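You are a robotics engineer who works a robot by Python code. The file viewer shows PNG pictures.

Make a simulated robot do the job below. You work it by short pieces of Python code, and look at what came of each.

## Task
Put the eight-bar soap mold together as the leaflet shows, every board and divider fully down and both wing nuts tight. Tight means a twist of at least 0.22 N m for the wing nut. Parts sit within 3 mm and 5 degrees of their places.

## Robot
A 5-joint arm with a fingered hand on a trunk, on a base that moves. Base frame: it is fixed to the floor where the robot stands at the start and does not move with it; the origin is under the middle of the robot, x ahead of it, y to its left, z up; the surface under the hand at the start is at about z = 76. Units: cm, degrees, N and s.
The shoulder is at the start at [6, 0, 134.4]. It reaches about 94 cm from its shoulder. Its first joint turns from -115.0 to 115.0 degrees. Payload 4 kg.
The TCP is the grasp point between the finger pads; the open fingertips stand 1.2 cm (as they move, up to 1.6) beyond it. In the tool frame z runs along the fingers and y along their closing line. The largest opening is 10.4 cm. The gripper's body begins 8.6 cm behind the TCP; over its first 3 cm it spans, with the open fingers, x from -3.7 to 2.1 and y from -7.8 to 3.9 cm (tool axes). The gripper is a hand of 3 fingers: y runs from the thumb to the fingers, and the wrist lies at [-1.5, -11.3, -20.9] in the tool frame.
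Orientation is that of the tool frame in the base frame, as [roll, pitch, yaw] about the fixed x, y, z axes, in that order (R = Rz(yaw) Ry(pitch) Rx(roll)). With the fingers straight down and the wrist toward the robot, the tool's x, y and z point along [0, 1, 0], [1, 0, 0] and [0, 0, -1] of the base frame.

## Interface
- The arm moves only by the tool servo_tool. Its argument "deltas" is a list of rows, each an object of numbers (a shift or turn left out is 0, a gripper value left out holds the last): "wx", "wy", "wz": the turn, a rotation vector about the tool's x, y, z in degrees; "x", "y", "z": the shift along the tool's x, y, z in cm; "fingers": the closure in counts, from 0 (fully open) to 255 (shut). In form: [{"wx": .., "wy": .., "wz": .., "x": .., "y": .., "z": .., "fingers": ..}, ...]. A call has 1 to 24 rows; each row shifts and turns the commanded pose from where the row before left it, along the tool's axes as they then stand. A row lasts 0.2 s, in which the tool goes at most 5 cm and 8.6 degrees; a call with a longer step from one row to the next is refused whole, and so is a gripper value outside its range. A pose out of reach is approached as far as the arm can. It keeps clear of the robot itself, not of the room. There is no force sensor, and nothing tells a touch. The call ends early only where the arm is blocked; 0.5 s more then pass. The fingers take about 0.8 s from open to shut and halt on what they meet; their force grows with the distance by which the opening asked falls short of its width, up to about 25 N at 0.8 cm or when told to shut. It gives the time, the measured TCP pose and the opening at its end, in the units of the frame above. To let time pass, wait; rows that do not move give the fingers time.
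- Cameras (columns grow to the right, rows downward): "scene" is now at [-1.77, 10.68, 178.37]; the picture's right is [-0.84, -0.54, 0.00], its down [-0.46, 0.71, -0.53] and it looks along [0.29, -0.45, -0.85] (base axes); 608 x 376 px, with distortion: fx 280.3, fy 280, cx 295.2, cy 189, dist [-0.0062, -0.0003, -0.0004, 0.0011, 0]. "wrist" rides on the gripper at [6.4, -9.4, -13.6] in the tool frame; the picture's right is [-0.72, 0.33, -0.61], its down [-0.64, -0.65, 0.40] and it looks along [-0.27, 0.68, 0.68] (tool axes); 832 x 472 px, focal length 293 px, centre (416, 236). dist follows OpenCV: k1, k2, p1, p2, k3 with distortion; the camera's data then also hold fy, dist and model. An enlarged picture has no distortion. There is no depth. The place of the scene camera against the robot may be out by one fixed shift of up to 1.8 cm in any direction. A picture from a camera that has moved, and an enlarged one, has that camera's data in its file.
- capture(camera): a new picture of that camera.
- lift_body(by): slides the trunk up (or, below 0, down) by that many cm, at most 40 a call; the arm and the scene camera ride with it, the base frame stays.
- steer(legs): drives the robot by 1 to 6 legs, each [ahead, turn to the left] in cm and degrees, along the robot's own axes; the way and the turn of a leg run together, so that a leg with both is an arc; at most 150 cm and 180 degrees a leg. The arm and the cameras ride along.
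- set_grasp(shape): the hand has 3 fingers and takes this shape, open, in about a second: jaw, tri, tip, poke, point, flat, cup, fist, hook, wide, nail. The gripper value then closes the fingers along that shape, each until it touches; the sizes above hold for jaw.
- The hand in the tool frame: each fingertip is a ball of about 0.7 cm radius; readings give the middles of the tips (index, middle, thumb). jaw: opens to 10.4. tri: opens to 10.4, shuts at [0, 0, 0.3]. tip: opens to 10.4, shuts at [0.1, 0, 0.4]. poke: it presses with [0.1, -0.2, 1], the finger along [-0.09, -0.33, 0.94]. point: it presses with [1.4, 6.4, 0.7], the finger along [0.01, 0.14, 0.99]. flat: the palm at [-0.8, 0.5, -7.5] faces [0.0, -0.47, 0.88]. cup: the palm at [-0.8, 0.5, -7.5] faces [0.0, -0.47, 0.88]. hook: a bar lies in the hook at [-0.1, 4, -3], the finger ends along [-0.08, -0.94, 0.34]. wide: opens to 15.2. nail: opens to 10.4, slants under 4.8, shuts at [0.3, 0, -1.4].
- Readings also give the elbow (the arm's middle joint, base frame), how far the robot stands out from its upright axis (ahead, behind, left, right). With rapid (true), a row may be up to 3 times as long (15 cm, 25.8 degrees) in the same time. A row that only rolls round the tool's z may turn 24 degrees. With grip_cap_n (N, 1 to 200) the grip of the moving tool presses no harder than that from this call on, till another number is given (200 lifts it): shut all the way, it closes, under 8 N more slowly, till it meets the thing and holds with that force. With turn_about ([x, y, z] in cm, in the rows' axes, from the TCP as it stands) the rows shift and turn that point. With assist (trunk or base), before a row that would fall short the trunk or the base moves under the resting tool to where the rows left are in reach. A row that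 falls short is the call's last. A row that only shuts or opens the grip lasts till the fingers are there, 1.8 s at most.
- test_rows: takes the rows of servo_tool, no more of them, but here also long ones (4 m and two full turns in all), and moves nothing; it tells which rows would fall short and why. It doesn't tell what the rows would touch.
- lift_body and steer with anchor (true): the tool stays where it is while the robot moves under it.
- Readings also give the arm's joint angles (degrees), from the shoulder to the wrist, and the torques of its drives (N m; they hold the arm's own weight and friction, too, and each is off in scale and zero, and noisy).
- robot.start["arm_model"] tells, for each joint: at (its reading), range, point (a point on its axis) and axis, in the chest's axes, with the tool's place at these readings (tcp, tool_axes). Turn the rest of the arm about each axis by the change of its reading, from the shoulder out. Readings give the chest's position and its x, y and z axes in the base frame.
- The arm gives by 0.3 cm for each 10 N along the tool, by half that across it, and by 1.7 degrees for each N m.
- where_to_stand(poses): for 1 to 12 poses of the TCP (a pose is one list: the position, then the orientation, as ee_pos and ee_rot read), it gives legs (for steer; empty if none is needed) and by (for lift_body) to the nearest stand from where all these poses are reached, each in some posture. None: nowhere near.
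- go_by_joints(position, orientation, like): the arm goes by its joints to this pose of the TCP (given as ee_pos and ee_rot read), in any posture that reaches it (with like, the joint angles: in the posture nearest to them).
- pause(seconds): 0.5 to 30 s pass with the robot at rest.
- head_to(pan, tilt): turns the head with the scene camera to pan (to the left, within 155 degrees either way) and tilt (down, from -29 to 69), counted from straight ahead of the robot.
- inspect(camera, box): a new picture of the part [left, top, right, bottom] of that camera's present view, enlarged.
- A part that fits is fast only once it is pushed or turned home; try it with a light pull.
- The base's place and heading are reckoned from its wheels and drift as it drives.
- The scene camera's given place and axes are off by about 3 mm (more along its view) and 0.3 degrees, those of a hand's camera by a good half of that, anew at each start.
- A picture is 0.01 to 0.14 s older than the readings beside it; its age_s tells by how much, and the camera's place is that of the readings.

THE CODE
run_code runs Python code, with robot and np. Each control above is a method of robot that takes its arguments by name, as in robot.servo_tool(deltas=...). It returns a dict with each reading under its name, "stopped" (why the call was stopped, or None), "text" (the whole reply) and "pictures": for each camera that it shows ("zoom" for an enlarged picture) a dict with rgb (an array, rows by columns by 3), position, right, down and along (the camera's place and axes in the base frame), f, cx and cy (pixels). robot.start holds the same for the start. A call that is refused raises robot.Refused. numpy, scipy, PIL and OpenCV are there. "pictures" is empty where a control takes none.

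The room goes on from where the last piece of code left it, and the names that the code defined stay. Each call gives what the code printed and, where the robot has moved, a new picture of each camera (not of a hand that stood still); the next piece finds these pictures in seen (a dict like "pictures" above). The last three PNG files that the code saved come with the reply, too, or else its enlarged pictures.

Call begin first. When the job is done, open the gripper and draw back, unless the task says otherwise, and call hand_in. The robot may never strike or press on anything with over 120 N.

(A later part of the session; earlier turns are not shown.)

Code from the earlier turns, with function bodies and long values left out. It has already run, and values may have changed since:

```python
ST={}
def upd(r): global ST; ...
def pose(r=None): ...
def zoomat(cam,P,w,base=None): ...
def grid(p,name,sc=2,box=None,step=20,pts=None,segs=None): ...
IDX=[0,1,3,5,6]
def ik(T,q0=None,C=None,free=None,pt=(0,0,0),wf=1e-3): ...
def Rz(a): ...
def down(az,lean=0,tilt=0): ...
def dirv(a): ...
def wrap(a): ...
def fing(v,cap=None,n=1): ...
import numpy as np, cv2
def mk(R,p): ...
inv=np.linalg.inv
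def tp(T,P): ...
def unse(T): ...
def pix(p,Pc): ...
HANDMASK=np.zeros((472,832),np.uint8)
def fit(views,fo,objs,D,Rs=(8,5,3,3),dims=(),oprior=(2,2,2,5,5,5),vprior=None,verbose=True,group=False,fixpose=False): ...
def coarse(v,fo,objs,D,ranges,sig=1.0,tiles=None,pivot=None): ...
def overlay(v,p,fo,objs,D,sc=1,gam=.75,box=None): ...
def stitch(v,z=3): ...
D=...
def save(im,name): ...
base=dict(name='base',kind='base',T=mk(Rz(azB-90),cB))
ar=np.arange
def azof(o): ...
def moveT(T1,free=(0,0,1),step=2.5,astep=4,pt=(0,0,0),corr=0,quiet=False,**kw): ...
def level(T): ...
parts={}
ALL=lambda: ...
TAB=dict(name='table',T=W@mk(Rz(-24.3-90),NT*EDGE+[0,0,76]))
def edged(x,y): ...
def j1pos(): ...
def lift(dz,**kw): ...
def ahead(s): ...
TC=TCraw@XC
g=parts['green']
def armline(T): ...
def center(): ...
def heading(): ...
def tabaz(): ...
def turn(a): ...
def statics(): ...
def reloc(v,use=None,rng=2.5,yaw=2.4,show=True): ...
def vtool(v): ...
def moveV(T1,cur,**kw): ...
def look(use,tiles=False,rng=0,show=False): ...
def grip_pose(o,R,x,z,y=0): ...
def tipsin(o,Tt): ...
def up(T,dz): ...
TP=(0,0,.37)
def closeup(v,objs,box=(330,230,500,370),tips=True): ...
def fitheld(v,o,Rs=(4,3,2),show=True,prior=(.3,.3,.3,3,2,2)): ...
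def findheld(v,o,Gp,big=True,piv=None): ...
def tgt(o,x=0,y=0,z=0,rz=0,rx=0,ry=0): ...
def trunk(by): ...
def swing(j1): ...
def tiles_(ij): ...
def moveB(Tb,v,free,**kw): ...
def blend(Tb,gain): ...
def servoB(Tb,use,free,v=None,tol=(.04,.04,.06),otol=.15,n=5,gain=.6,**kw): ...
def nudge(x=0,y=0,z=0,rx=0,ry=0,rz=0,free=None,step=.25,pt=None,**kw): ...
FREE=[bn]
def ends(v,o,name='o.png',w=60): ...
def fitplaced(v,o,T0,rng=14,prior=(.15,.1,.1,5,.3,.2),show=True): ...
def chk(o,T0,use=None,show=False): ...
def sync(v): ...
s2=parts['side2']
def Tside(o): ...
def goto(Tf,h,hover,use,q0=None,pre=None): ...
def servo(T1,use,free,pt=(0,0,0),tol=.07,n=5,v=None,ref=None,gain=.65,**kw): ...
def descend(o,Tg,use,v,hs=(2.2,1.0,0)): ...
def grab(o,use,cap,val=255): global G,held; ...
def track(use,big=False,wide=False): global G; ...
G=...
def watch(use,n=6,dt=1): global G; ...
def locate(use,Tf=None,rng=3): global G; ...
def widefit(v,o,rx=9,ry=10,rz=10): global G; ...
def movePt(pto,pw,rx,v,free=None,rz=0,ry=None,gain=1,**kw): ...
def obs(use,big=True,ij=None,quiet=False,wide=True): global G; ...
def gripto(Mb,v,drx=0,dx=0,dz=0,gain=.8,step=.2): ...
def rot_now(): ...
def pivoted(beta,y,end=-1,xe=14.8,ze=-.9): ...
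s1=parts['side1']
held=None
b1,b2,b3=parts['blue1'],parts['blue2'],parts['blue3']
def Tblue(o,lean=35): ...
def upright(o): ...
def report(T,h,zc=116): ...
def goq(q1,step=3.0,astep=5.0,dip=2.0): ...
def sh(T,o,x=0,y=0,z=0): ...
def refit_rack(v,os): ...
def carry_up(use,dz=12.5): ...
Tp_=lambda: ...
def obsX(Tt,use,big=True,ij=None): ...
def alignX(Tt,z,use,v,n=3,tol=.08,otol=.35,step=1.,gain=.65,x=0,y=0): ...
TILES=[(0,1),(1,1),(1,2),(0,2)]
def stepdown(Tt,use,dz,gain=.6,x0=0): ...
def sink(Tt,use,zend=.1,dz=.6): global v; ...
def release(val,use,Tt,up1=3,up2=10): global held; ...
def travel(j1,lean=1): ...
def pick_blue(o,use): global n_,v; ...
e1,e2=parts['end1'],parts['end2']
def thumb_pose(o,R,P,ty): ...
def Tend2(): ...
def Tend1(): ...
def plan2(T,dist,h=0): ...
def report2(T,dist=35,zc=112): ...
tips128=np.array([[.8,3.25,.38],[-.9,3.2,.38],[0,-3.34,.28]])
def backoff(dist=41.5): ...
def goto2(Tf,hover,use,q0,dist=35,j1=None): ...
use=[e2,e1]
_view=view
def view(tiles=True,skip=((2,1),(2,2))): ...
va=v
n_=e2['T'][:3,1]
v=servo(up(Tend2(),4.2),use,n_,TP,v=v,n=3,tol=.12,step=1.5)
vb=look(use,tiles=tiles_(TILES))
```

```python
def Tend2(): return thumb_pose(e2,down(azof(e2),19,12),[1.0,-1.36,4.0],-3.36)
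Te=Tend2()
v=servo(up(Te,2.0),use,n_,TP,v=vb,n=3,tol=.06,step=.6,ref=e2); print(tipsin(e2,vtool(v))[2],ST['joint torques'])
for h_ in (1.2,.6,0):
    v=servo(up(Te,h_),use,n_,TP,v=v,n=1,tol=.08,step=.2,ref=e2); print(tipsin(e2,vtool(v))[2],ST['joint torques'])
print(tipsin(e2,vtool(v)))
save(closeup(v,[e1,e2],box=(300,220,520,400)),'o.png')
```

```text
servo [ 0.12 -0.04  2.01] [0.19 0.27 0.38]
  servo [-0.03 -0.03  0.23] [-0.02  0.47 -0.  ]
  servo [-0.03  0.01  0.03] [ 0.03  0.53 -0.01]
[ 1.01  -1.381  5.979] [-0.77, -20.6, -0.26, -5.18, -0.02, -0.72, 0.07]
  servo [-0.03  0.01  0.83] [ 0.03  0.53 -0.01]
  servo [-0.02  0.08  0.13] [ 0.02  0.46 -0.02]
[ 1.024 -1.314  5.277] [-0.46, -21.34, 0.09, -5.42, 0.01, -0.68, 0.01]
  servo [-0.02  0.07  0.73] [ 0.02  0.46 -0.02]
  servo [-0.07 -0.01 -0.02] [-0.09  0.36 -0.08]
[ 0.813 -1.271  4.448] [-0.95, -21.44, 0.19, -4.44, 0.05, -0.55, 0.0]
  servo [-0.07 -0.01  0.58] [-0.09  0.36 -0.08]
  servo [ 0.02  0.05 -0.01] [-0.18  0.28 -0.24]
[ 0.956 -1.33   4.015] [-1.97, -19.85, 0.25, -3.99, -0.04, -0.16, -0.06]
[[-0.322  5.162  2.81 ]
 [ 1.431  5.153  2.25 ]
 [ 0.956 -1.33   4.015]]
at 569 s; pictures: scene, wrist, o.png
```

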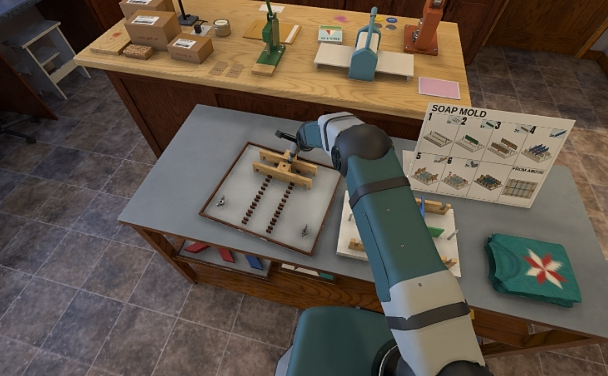

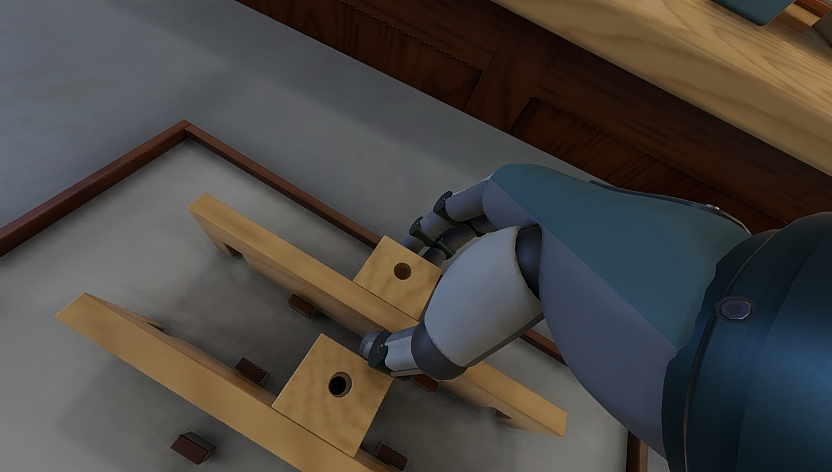

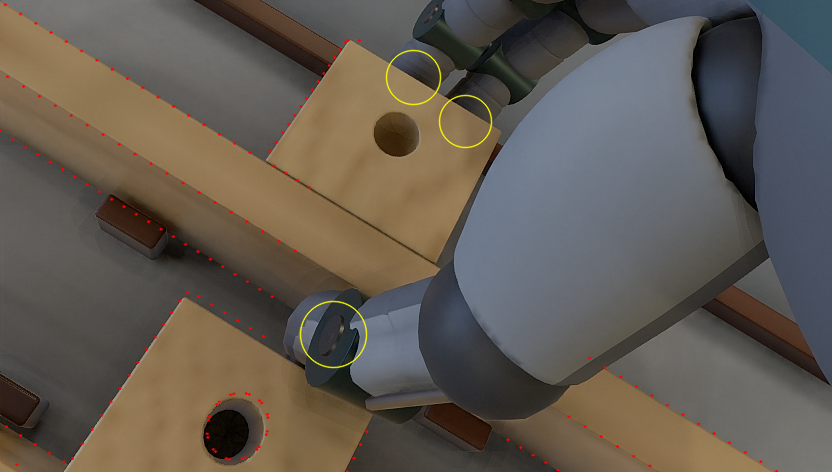

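```python
v=look([e2],tiles=tiles_(TILES)); e1['prior']=(.2,.2,.05,2,.2,1); fit([v],[e1],ALL(),D,Rs=(8,5,3))
v=grab(e2,[e1],15)
T0=e1['T'].copy()
lift(1.8,free=n_,pt=TP,step=.3)
def trackfree(wide=True):
    """fit the held part alone; the camera pose comes from the readings"""
    global G
    v=view(tiles_(TILES)); o=held; o['T']=vtool(v)@G
    piv=mk(o['T'][:3,:3],tp(vtool(v),TP)[0])
    if wide: coarse(v,[o],ALL(),D,[ar(-.2,.21,.2),ar(-.2,.21,.2),ar(-.2,.21,.2),ar(-6,6.1,2),ar(-4,4.1,1),ar(-4,4.1,1)],sig=1.2,pivot=piv)
    Gn=fitheld(v,o); print('  dG',unse(inv(G)@Gn).round(2),'tips',tipsin(o,vtool(v)).round(2).tolist()); G=Gn; return v
v=trackfree(); upd(robot.pause(seconds=3)); v=trackfree(False)
print(unse(inv(level(e1['T']))@e2['T']))
save(overlay(v,stitch(v),ALL(),ALL(),D,sc=.9,box=[100,400,1800,1416]),'o.png')
```

```text
fit end1 inl 116/140 med 0.23
  d end1 [-0.006 -0.071 -0.016  0.727  0.068  0.062] sd [0.012 0.009 0.025 0.097 0.137 0.042]
  w 4.19 [[0.96, 2.79, 0.37], [-0.92, 2.83, 0.32], [-0.1, -2.86, 0.32]]
  fit end2 inl 161/169 med 0.30
  d end2 [ 0.003 -0.01   0.005 -0.106  0.033  0.01 ] sd [0.009 0.006 0.02  0.121 0.103 0.032]
  moved [ 0.05 -0.08  0.19 -1.02 -0.1   0.49] tips [[-0.29, 4.51, 3.17], [1.49, 4.56, 2.58], [1.07, -1.04, 3.8]]
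  move err [0.12 0.13 0.22] ori [0. 0. 0.] q [-28.9  66.7  66.2  15.6  39.8]
  coarse [0. 0. 0. 0. 0. 0.] score 3.55
  fit end2 inl 163/170 med 0.23
  d end2 [-0.    -0.005  0.001 -0.057  0.072  0.018] sd [0.009 0.006 0.019 0.113 0.102 0.032]
  dG [ 0.02 -0.   -0.01 -0.09  0.02  0.29] tips [[-0.29, 4.51, 3.18], [1.5, 4.56, 2.6], [1.04, -1.04, 3.81]]
  fit end2 inl 159/169 med 0.24
  d end2 [-0.001 -0.003 -0.001 -0.029  0.071  0.016] sd [0.009 0.006 0.019 0.112 0.102 0.032]
  dG [ 0.01 -0.01 -0.   -0.14 -0.13 -0.42] tips [[-0.33, 4.51, 3.2], [1.46, 4.57, 2.61], [1.05, -1.04, 3.81]]
[-0.329  6.169  1.83  -1.876 -0.181  0.323]
at 576 s; pictures: scene, wrist, o.png
```

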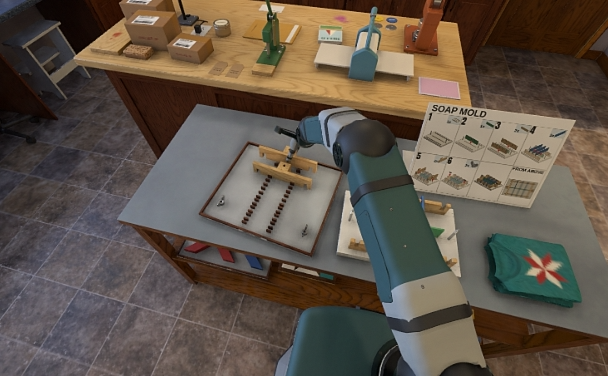

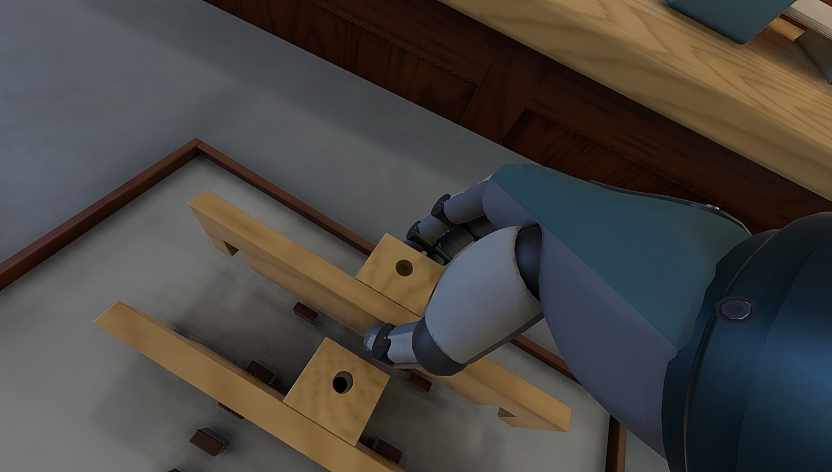

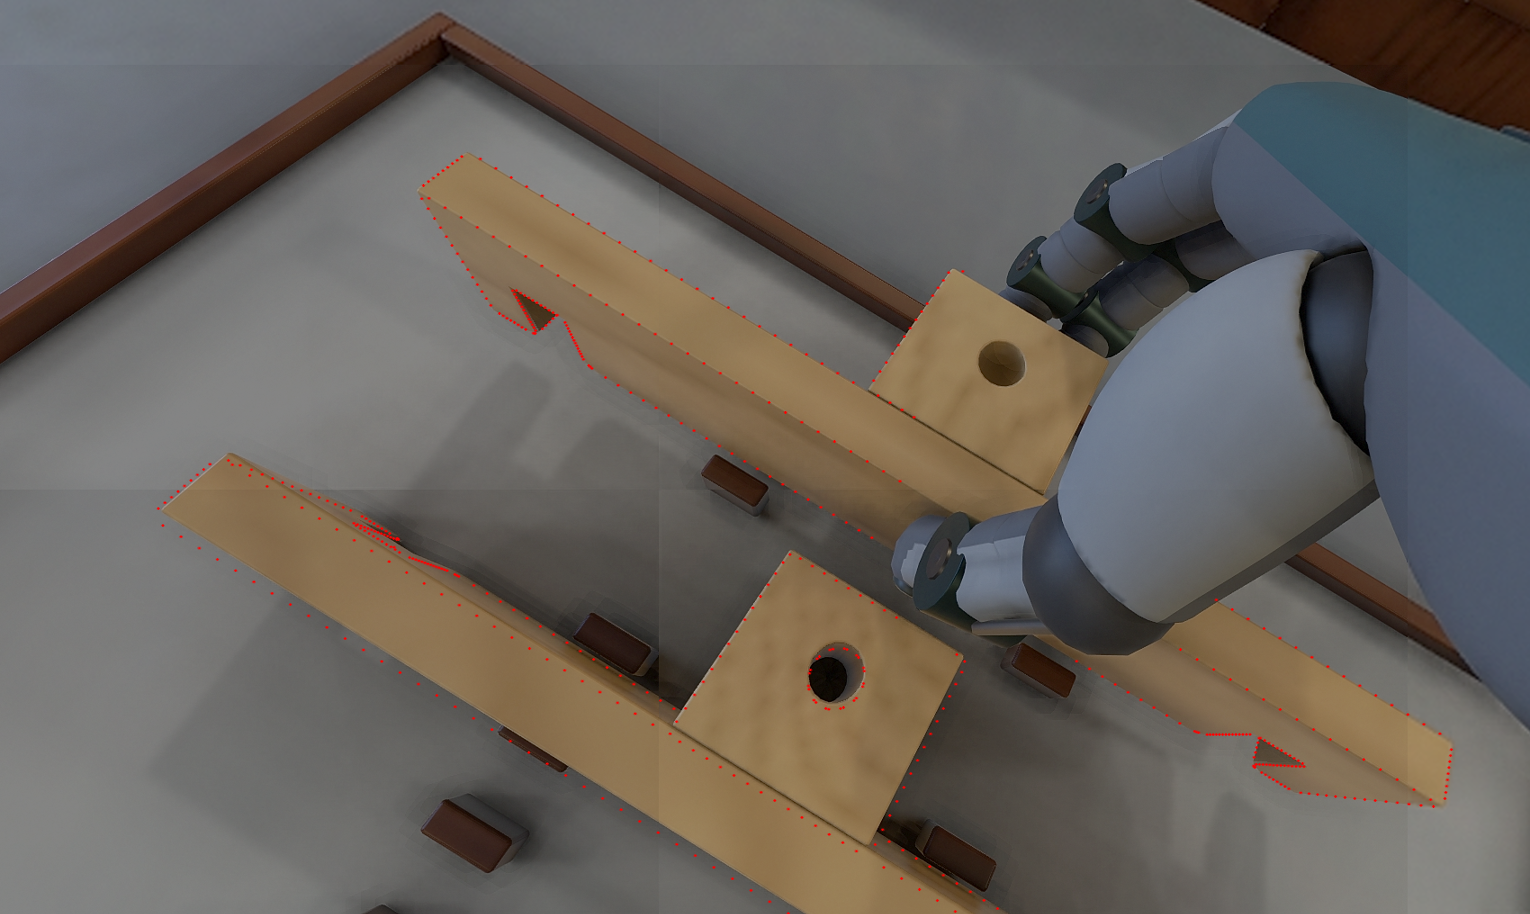

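```python
def retract(d):
    T=pose(); w=tp(T,[-1.5,-11.35,-20.9])[0]-j1pos(); w[2]=0; T[:3,3]-=d*w/np.linalg.norm(w); moveT(T,step=2)
e1['T']=level(e1['T'])
lift(13,free=n_,pt=TP,step=1.2); retract(12); v=trackfree(); print(held['T'][2,3]-base['T'][2,3])
Tp_=lambda:tgt(held,x=12.8,rz=-90)@inv(G)
report2(Tp_())
U=[base,s1,s2,g,b1,b2,b3]
v=goto2(Tp_,12,U,[54,46,0,80,0,22,39]); FREE[0]=base['T'][:3,0]
upd(robot.head_to(pan=-45,tilt=55))
save(overlay(v,stitch(v),ALL(),ALL(),D,sc=.7,box=[0,0,1900,1416]),'o.png')
```

```text
move err [-0.12 -0.12 -0.09] ori [-0.09  0.05 -0.  ] q [-28.8  52.7  70.1  25.8  39.7]
  move err [ 0.05  0.07 -0.01] ori [ 0.13 -0.18 -0.03] q [-28.8  35.4 103.   10.   39.8]
  coarse [ 0.2  0.  -0.2  0.   0.   1. ] score 3.00
  fit end2 inl 156/170 med 0.29
  d end2 [-0.011 -0.002 -0.007 -0.006 -0.1   -0.031] sd [0.011 0.006 0.02  0.111 0.125 0.036]
  dG [ 0.07 -0.03 -0.01  0.58 -1.53  0.38] tips [[-0.27, 4.47, 3.13], [1.46, 4.54, 2.57], [1.01, -1.06, 3.92]]
12.944446459686347
az -53.3 drive -33.3 r 55.5 centre [-37.2 -35. ] [53.3 56.1 84.9  5.7 41. ] 0.0 [ 0. -0.  0.]
  drove -7.93 [-28.95, -55.87, -20.8] None
  turned -88.57 [-28.38, -56.05, -110.7] None
  plan -33.1 55.5
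  drove -33.1 [-17.01, -25.41, -110.5] None
  turned 91.64 [-17.05, -25.19, -16.7] None
  drove 5.64 [-11.72, -27.44, -16.7] None
  q [55.7 45.4 87.  14.3 41. ] 0.0 [ 0. -0.  0.]
  coarse [ 0.   0.   0.2  0.  -1.   1. ] score 2.72
  fit end2 inl 146/167 med 0.29
  d end2 [-0.005  0.005 -0.018  0.191 -0.101 -0.012] sd [0.009 0.006 0.019 0.134 0.104 0.035]
  dG [ 0.09 -0.02 -0.04 -1.35 -2.06  0.62]
  coarse [0.  1.5 0.  0.  0.  0. ] score 2.80
  coarse [ 0.   0.  -0.2  0.   0.   0.2] score 3.66
  fit base inl 40/50 med 0.67
  fit side1 inl 83/83 med 0.32
  fit side2 inl 153/166 med 0.33
  fit green inl 46/66 med 0.81
  fit blue1 inl 90/117 med 0.51
  fit blue2 inl 42/42 med 0.37
  d base [ 0.005  0.046 -0.034  0.293  0.069 -0.013] sd [0.006 0.007 0.017 0.096 0.084 0.024]
  reloc shift [ 0.    1.55 -0.23  0.    0.    0.19]
  azerr [ 0.27  0.27 55.45] edge 36.4
at 605 s; pictures: scene, wrist, o.png
```

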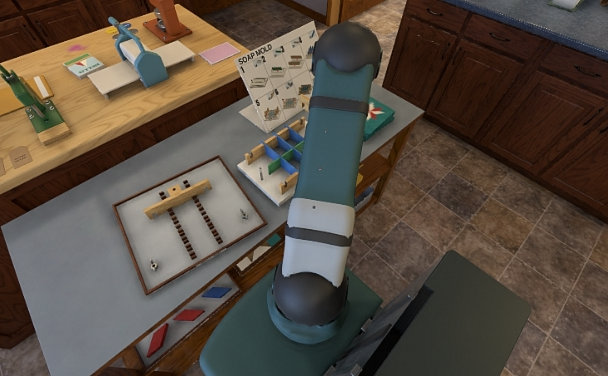

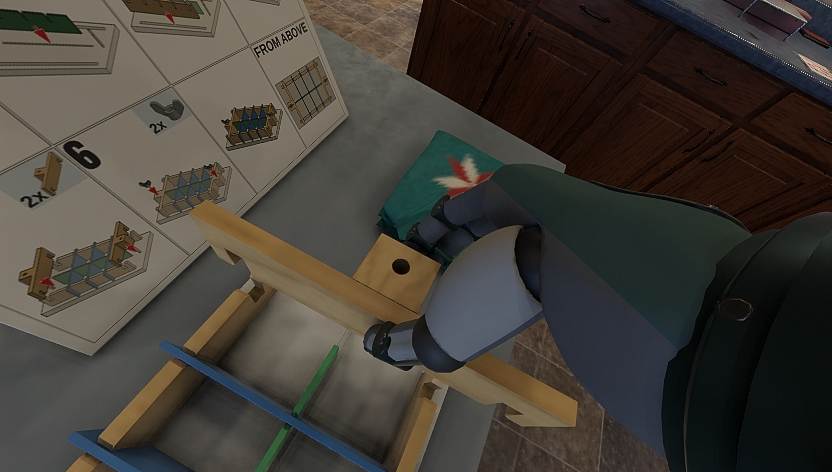

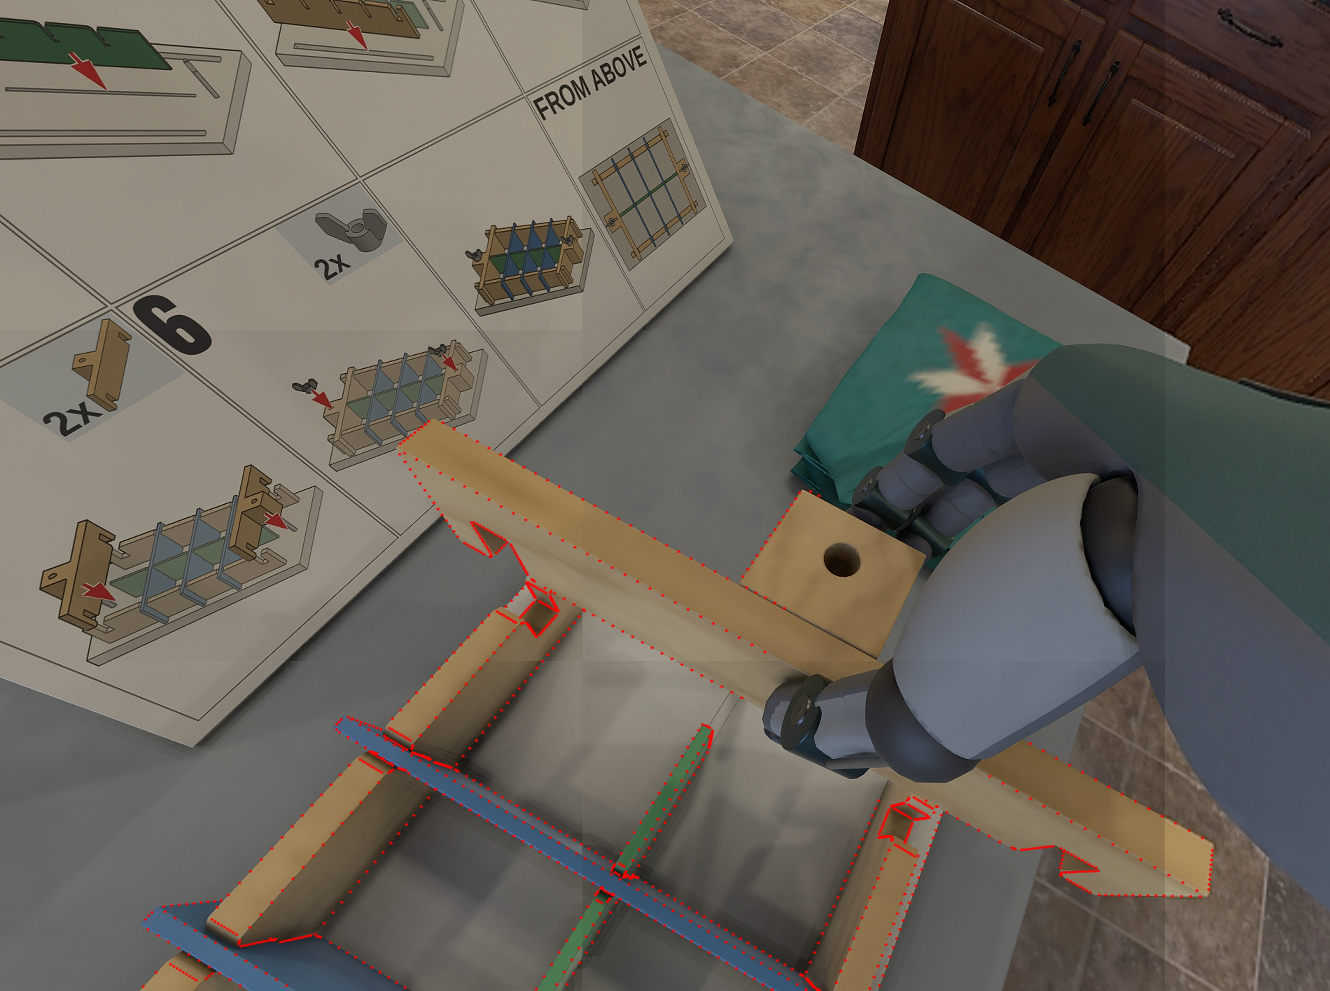

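```python
U=[base,s1,s2,g]
Tt=tgt(held,x=12.8,rz=-90)
def hole(): 
    M=inv(base['T'])@held['T']; return tp(M,[[0,D['Ly'],0],[0,D['Ly'],5]]).round(2).tolist()
v=alignX(Tt,7.3,U,v,n=4,tol=.06,otol=.4,step=1.2); print(hole())
save(overlay(v,stitch(v),ALL(),ALL(),D,sc=1,box=[400,500,1900,1416]),'o.png')
def scene_zoom(P,w=50,name='o2.png',sc=1.5):
    zs=zoomat('scene',P,w); save(grid(zs,None,sc,step=0),name); return zs
```

```text
notches [[-9.27, -0.17, 7.38], [-0.07, -0.06, 7.37], [9.13, 0.05, 7.36]] rot [0.  0.1 0.7] 166/166 tq [ -0.73 -19.94  -5.96  -0.8    0.11]
  notches [[-9.24, -0.11, 7.4], [-0.04, -0.04, 7.34], [9.16, 0.03, 7.29]] rot [-0.   0.3  0.5] 166/166 tq [ -0.71 -20.74  -5.28  -0.89   0.12]
  notches [[-9.1, 0.0, 7.4], [0.09, -0.01, 7.28], [9.29, -0.03, 7.15]] rot [ 0.2  0.8 -0.1] 166/166 tq [ -0.28 -20.31  -5.85  -0.89   0.07]
  notches [[-9.15, 0.14, 7.44], [0.05, 0.12, 7.35], [9.25, 0.11, 7.25]] rot [-0.2  0.6 -0.1] 166/166 tq [ -0.57 -19.93  -5.41  -0.84   0.05]
[[15.54, -0.06, 7.34], [15.56, -0.1, 12.34]]
at 608 s; pictures: scene, wrist, o.png
```

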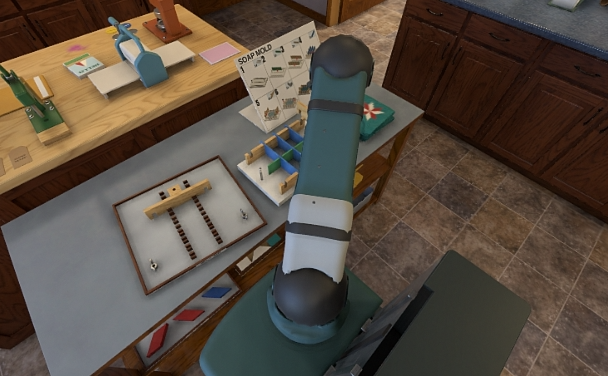

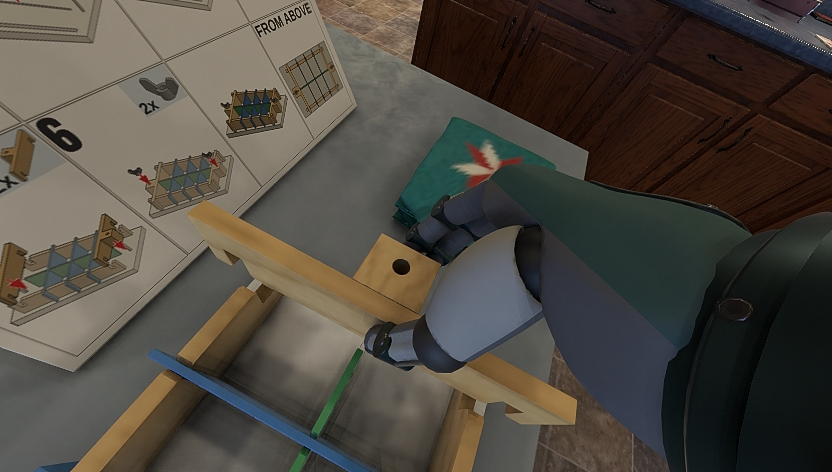

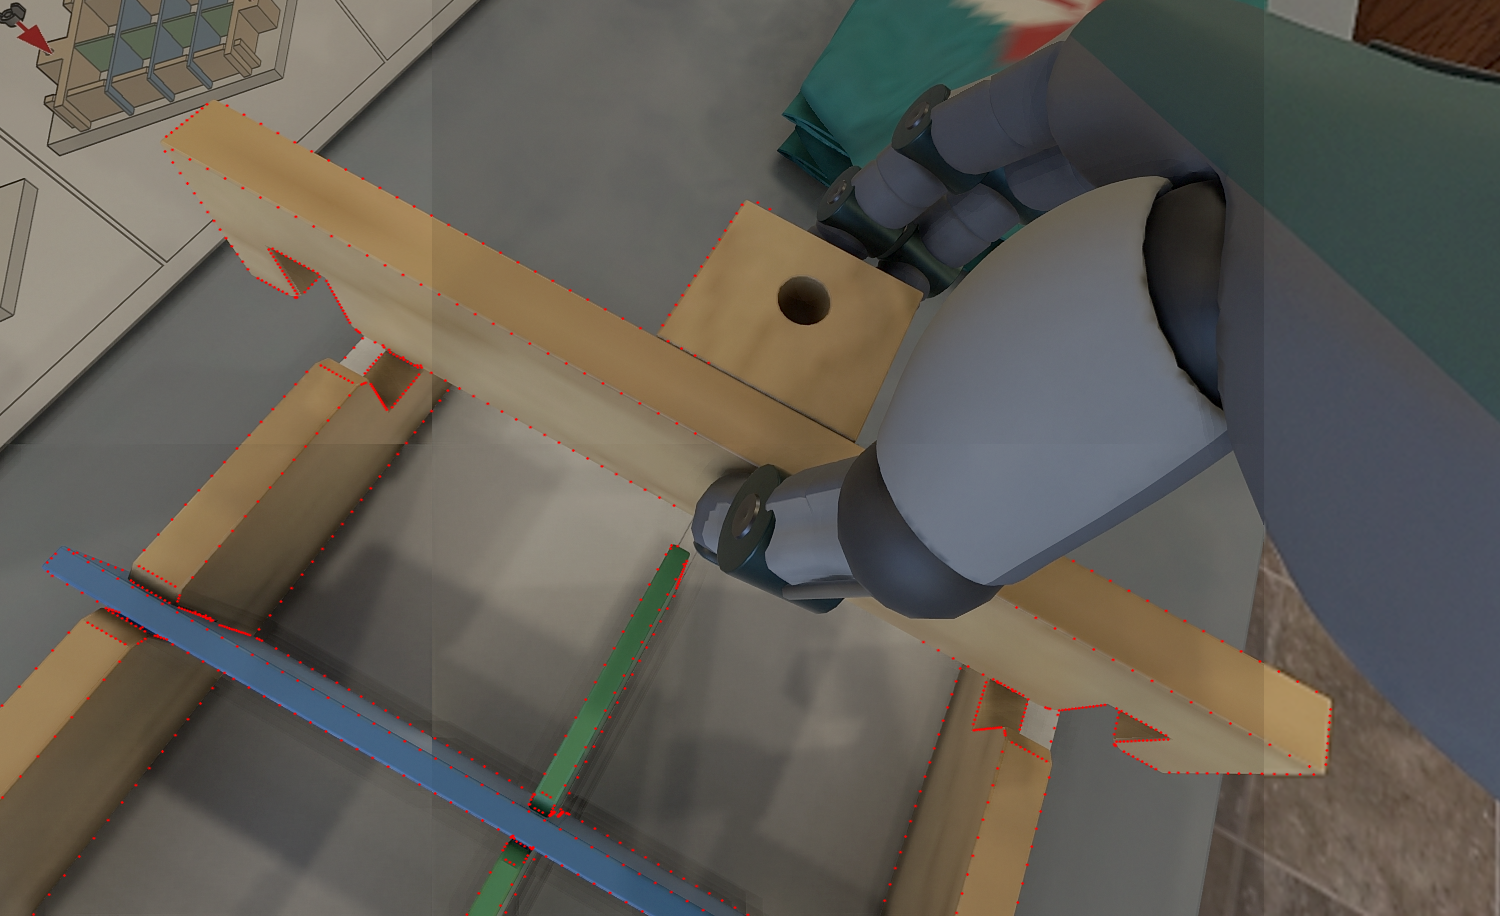

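```python
import inspect as _i
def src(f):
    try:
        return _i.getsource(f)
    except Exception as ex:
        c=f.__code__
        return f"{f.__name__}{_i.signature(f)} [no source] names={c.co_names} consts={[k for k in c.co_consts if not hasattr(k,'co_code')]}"
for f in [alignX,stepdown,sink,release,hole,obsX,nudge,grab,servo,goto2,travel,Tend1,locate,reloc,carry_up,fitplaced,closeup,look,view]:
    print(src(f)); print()
print(ST.keys())
print({k:ST[k] for k in ST if k not in('text','pictures')})
```

```text
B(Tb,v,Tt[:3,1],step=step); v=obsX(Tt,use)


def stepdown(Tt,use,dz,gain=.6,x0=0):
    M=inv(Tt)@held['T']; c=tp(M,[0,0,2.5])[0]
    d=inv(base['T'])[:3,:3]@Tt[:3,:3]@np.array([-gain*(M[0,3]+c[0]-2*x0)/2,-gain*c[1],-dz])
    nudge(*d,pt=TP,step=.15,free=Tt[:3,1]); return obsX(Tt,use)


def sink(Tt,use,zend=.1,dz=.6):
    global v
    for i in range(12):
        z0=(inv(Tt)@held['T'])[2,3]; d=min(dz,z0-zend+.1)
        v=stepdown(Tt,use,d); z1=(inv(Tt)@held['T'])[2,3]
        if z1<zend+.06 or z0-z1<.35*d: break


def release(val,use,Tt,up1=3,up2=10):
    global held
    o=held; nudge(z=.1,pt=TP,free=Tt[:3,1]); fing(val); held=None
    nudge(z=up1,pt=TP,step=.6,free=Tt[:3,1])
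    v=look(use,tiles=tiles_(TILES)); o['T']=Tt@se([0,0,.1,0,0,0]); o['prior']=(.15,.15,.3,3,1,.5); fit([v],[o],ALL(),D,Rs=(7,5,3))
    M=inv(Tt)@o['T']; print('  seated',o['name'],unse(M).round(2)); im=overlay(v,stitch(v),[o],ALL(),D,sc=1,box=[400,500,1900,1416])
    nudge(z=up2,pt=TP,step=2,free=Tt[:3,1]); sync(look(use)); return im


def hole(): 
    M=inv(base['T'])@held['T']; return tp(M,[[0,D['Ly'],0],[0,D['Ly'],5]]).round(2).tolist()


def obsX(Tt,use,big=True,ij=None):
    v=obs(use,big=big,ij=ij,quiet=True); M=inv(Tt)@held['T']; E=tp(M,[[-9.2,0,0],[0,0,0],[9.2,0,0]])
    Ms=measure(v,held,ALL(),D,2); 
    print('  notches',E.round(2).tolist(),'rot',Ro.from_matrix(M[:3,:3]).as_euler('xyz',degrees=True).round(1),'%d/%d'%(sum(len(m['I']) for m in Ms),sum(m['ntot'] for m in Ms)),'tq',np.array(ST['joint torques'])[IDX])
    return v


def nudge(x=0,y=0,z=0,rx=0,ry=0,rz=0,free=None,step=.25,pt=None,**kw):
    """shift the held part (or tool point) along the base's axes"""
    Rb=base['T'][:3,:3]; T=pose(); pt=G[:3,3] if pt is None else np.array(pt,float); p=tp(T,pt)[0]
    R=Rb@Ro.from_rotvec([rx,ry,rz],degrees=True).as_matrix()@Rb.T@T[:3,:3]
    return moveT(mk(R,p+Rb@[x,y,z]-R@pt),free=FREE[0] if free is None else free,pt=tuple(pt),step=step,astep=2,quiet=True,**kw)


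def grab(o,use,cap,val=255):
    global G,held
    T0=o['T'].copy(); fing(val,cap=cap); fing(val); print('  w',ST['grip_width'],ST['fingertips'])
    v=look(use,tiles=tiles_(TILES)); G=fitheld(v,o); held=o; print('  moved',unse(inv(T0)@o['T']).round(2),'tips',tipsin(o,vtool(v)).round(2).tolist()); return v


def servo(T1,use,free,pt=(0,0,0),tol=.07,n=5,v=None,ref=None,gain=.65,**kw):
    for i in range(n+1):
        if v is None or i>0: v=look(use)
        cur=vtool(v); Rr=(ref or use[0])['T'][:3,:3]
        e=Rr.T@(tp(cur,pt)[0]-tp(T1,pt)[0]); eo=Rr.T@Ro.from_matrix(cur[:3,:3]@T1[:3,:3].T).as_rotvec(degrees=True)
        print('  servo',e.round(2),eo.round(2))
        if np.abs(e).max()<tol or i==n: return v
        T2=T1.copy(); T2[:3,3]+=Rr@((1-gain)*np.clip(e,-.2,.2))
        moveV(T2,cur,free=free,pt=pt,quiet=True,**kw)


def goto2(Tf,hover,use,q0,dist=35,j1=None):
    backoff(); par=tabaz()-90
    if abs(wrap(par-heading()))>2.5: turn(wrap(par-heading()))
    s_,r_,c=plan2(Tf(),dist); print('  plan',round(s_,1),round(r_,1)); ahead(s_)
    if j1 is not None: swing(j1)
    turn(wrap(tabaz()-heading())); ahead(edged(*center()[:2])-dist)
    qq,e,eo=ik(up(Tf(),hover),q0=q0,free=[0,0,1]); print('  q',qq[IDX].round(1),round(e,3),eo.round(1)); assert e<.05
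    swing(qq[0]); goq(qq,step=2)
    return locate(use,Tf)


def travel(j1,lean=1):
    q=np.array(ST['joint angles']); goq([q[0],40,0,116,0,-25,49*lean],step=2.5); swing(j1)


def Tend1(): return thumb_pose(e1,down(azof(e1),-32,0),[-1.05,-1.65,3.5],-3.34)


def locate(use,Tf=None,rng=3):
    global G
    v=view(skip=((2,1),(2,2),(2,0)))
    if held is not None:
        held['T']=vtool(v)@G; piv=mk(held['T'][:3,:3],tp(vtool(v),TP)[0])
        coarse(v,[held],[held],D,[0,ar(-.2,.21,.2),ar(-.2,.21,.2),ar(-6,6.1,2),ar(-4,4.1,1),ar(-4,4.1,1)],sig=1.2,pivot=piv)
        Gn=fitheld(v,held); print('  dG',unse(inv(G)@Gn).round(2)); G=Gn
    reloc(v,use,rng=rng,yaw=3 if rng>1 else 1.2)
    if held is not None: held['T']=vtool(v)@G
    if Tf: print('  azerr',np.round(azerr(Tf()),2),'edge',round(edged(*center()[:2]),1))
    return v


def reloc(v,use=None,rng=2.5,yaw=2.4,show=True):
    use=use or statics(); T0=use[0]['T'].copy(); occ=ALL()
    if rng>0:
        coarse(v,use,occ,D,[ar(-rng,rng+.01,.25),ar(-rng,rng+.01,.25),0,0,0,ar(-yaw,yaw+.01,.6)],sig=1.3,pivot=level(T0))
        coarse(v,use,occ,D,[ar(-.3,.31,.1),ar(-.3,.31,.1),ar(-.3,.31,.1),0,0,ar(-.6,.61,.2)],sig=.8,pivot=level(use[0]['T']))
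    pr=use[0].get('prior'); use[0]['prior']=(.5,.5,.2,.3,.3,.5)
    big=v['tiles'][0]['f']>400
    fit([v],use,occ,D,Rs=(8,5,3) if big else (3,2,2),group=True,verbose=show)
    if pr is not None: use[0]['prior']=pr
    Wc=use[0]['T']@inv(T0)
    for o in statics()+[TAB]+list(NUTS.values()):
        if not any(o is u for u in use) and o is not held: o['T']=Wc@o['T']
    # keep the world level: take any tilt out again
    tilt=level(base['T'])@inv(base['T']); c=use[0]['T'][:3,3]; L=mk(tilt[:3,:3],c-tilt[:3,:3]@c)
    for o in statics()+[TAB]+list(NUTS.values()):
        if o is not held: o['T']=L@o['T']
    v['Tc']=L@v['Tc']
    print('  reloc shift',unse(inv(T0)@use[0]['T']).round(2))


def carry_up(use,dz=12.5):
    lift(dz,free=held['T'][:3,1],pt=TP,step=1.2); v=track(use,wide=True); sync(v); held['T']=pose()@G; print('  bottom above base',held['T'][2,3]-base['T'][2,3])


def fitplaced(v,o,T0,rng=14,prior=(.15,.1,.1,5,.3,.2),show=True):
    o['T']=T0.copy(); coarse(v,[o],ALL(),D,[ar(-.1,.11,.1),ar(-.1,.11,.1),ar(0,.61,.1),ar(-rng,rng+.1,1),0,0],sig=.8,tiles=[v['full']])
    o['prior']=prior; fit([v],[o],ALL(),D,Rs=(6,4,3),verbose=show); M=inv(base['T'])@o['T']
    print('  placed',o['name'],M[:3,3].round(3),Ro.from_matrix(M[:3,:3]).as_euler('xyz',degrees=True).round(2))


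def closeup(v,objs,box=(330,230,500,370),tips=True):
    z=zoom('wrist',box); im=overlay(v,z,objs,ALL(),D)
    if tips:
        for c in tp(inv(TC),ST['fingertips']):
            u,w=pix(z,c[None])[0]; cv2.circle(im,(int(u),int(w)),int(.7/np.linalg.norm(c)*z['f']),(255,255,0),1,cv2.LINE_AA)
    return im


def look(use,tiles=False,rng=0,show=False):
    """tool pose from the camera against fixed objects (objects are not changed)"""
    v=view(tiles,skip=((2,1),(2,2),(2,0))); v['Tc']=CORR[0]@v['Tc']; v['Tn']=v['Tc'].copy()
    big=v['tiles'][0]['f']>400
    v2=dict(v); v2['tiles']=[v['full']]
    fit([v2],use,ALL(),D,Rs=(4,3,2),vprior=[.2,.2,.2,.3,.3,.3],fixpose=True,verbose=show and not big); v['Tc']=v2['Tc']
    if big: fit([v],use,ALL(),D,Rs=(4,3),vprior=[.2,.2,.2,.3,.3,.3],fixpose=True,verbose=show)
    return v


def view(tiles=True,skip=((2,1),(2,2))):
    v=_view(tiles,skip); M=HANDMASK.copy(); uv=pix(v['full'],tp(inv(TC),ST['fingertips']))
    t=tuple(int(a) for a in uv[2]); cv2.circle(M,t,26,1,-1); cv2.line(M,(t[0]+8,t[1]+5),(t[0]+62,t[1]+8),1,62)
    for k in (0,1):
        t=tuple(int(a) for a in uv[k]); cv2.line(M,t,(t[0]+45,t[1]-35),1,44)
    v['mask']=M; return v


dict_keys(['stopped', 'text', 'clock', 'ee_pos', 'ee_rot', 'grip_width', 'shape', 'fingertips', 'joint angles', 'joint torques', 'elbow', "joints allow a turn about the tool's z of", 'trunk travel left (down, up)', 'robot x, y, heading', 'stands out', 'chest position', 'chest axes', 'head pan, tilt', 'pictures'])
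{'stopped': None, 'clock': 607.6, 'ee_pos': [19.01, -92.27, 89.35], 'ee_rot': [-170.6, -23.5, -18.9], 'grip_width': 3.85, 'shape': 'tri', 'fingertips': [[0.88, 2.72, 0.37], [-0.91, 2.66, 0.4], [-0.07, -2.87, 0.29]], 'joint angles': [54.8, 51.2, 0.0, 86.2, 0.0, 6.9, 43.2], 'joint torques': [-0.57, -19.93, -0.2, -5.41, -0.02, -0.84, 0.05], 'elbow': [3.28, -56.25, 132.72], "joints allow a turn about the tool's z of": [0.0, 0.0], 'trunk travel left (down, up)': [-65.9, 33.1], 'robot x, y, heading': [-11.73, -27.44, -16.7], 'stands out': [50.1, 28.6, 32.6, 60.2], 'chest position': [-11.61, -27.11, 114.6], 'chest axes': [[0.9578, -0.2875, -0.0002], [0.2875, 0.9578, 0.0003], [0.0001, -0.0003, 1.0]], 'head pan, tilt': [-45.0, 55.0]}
at 608 s; pictures: none, as the robot has not moved
```

```python
v=obsX(Tt,U); print(hole())
v=alignX(Tt,6.7,U,v,n=3,tol=.06); print(hole())
save(overlay(v,stitch(v),[held,base],ALL(),D,sc=1,box=[400,500,1900,1416]),'o1.png')
```

```text
notches [[-9.15, 0.14, 7.44], [0.05, 0.13, 7.35], [9.25, 0.12, 7.26]] rot [-0.2  0.6 -0.1] 166/166 tq [ -0.57 -19.93  -5.41  -0.84   0.05]
[[15.54, -0.05, 7.34], [15.56, -0.1, 12.34]]
  notches [[-9.14, -0.0, 6.84], [0.06, -0.01, 6.72], [9.26, -0.01, 6.61]] rot [ 0.1  0.7 -0. ] 166/166 tq [ -0.86 -20.82  -5.34  -0.97   0.08]
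  notches [[-9.21, -0.01, 6.85], [-0.02, -0.02, 6.72], [9.18, -0.02, 6.6]] rot [ 0.2  0.8 -0. ] 166/166 tq [ -0.71 -20.02  -5.55  -0.86   0.06]
[[15.4, 0.01, 6.73], [15.38, -0.06, 11.73]]
at 609 s; pictures: scene, wrist, o1.png
```

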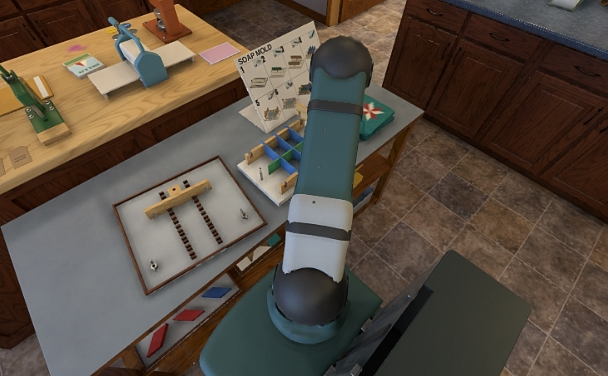

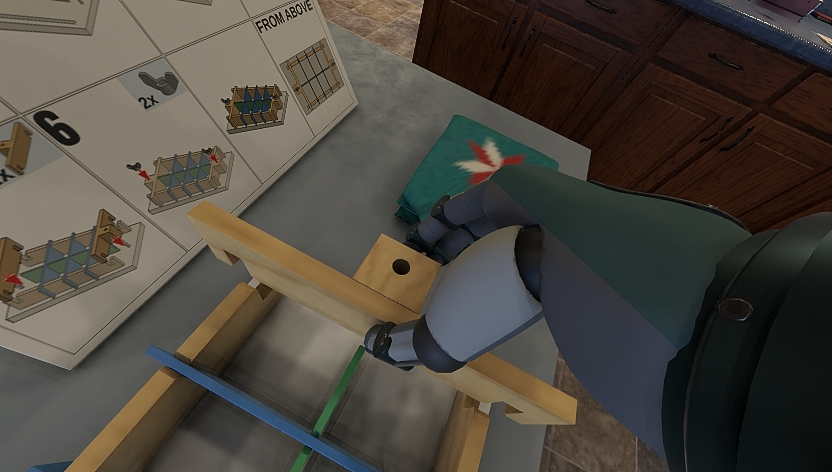

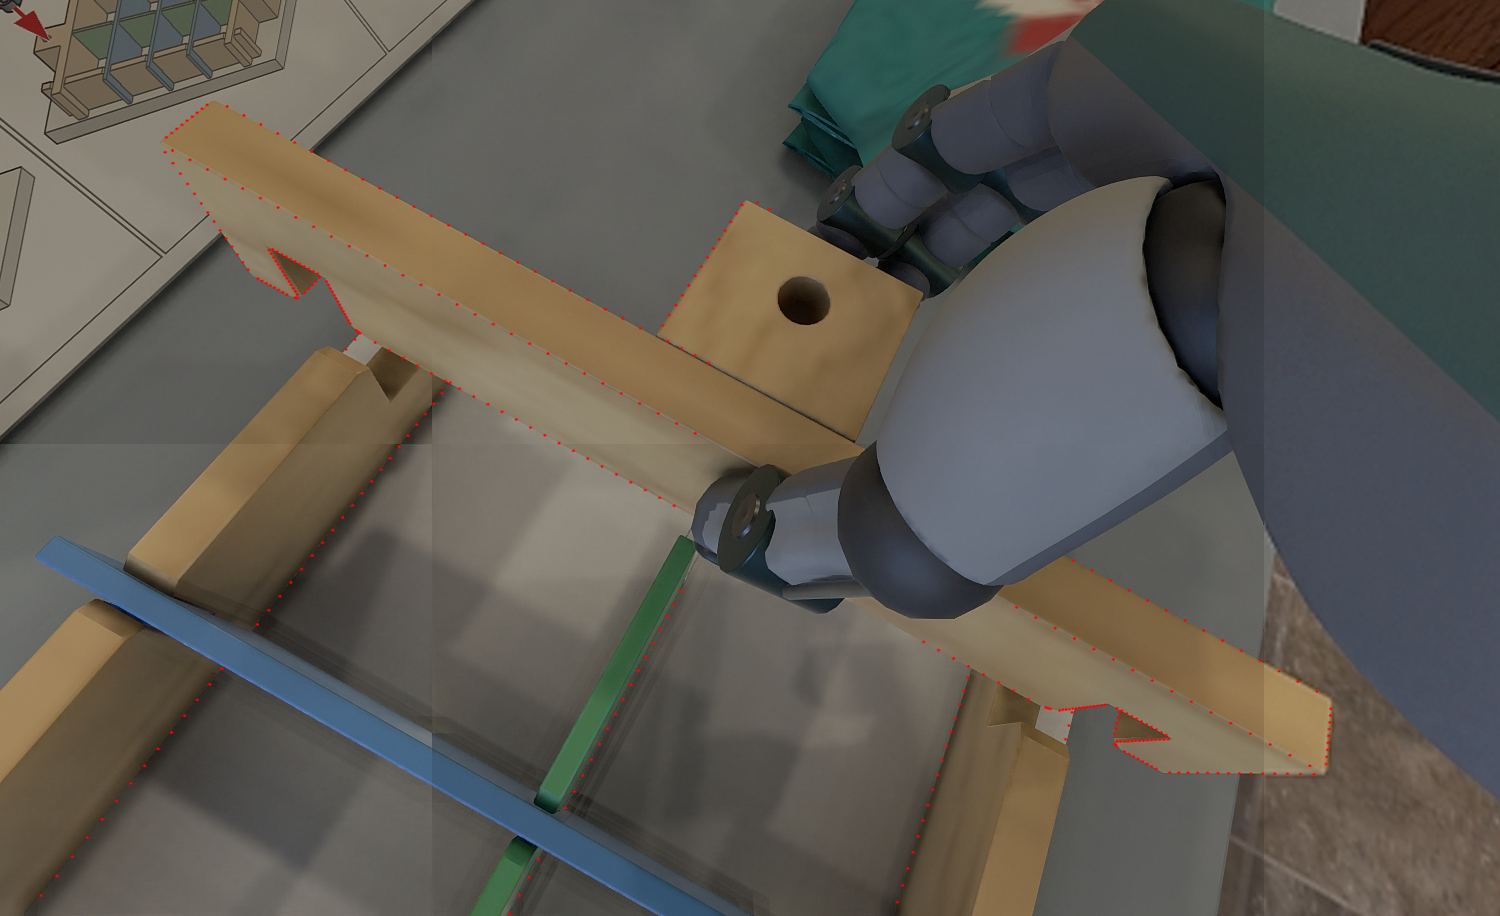

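```python
for i in range(4):
    z0=(inv(Tt)@held['T'])[2,3]
    v=stepdown(Tt,U,.4); print(hole()); z1=(inv(Tt)@held['T'])[2,3]
    if z0-z1<.15: print('stall'); break
save(overlay(v,stitch(v),[held,base],ALL(),D,sc=1,box=[400,500,1900,1416]),'o1.png')
```

```text
notches [[-9.27, 0.03, 6.53], [-0.08, 0.02, 6.4], [9.12, 0.02, 6.28]] rot [ 0.1  0.8 -0. ] 166/166 tq [ -0.15 -19.6   -5.54  -0.93   0.02]
[[15.44, 0.07, 6.41], [15.43, 0.01, 11.41]]
  notches [[-9.29, 0.07, 6.16], [-0.09, 0.06, 6.04], [9.11, 0.06, 5.92]] rot [ 0.2  0.8 -0. ] 166/166 tq [ -0.54 -19.73  -5.15  -0.95   0.13]
[[15.48, 0.09, 6.05], [15.47, 0.02, 11.05]]
  notches [[-9.24, 0.01, 5.71], [-0.04, 0.01, 5.59], [9.16, 0.0, 5.46]] rot [ 0.1  0.8 -0. ] 166/166 tq [ -0.44 -19.68  -5.34  -0.95   0.08]
[[15.42, 0.04, 5.59], [15.42, -0.03, 10.59]]
  notches [[-9.17, 0.01, 5.34], [0.03, 0.0, 5.22], [9.23, -0.0, 5.09]] rot [ 0.1  0.8 -0. ] 166/166 tq [ -0.46 -20.69  -5.65  -0.94   0.09]
[[15.42, -0.03, 5.22], [15.41, -0.1, 10.22]]
at 612 s; pictures: scene, wrist, o1.png
```

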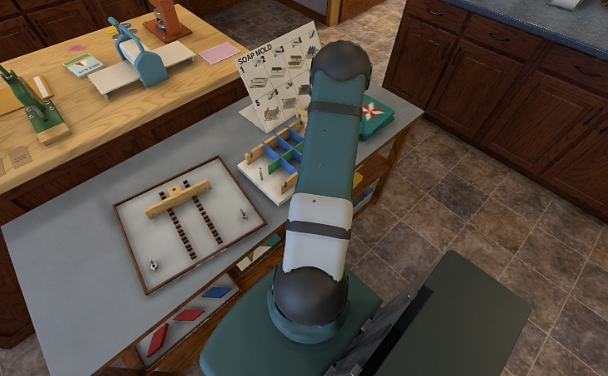

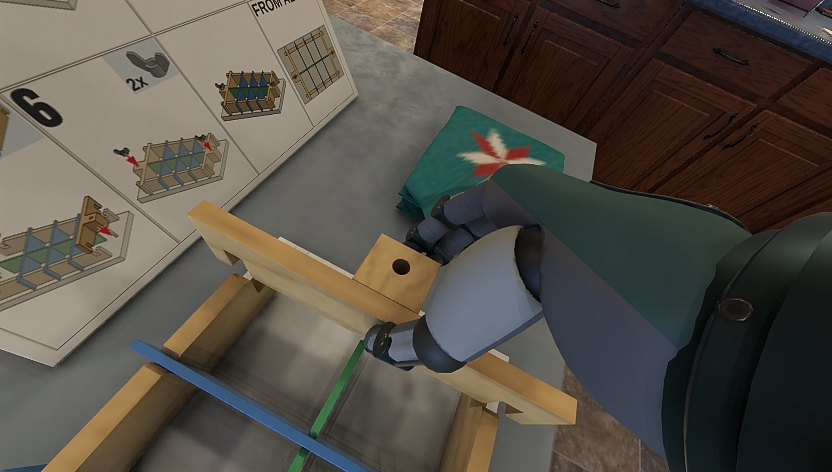

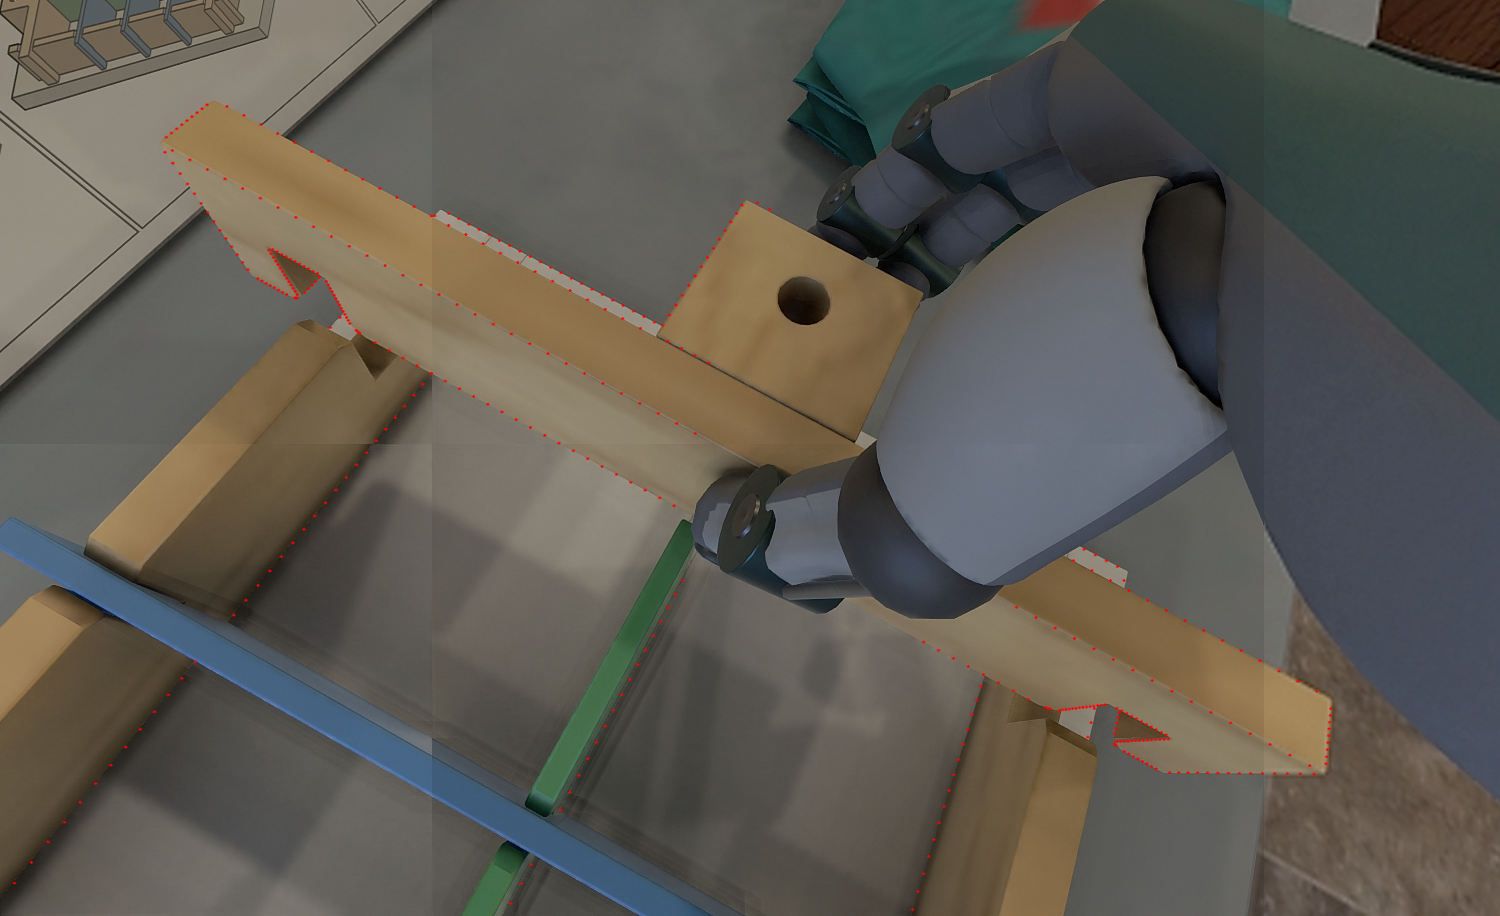

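```python
for i in range(7):
    z0=(inv(Tt)@held['T'])[2,3]
    v=stepdown(Tt,U,.45); z1=(inv(Tt)@held['T'])[2,3]
    if z0-z1<.18: print('stall'); break
save(overlay(v,stitch(v),[held,base],ALL(),D,sc=1,box=[400,500,1900,1416]),'o1.png')
```

```text
notches [[-9.15, -0.03, 4.79], [0.04, -0.03, 4.62], [9.24, -0.03, 4.46]] rot [0. 1. 0.] 166/166 tq [ -0.51 -20.02  -5.83  -0.93   0.03]
  notches [[-9.16, -0.01, 4.54], [0.04, -0.01, 4.3], [9.24, -0.02, 4.06]] rot [ 0.   1.5 -0. ] 163/163 tq [ -0.32 -19.96  -5.65  -0.9    0.02]
  notches [[-9.2, -0.0, 3.97], [0.0, 0.0, 3.8], [9.2, 0.01, 3.64]] rot [0. 1. 0.] 155/155 tq [ -0.58 -20.53  -5.44  -1.     0.1 ]
  notches [[-9.18, -0.06, 3.64], [0.02, -0.07, 3.43], [9.22, -0.07, 3.22]] rot [-0.1  1.3 -0. ] 146/146 tq [ -0.75 -20.38  -5.29  -0.98   0.06]
  notches [[-9.25, 0.24, 3.08], [-0.06, 0.1, 2.96], [9.14, -0.04, 2.84]] rot [-0.3  0.7 -0.9] 148/149 tq [ -0.49 -20.4   -5.65  -0.97   0.02]
  notches [[-9.21, 0.12, 2.63], [-0.01, 0.02, 2.54], [9.19, -0.09, 2.45]] rot [-0.3  0.6 -0.6] 138/138 tq [ -0.41 -20.52  -5.36  -0.87   0.1 ]
  notches [[-9.2, 0.03, 2.36], [-0.01, -0.02, 2.08], [9.19, -0.07, 1.8]] rot [-0.3  1.7 -0.3] 129/129 tq [ -0.42 -20.36  -4.61  -0.77   0.07]
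at 620 s; pictures: scene, wrist, o1.png
```

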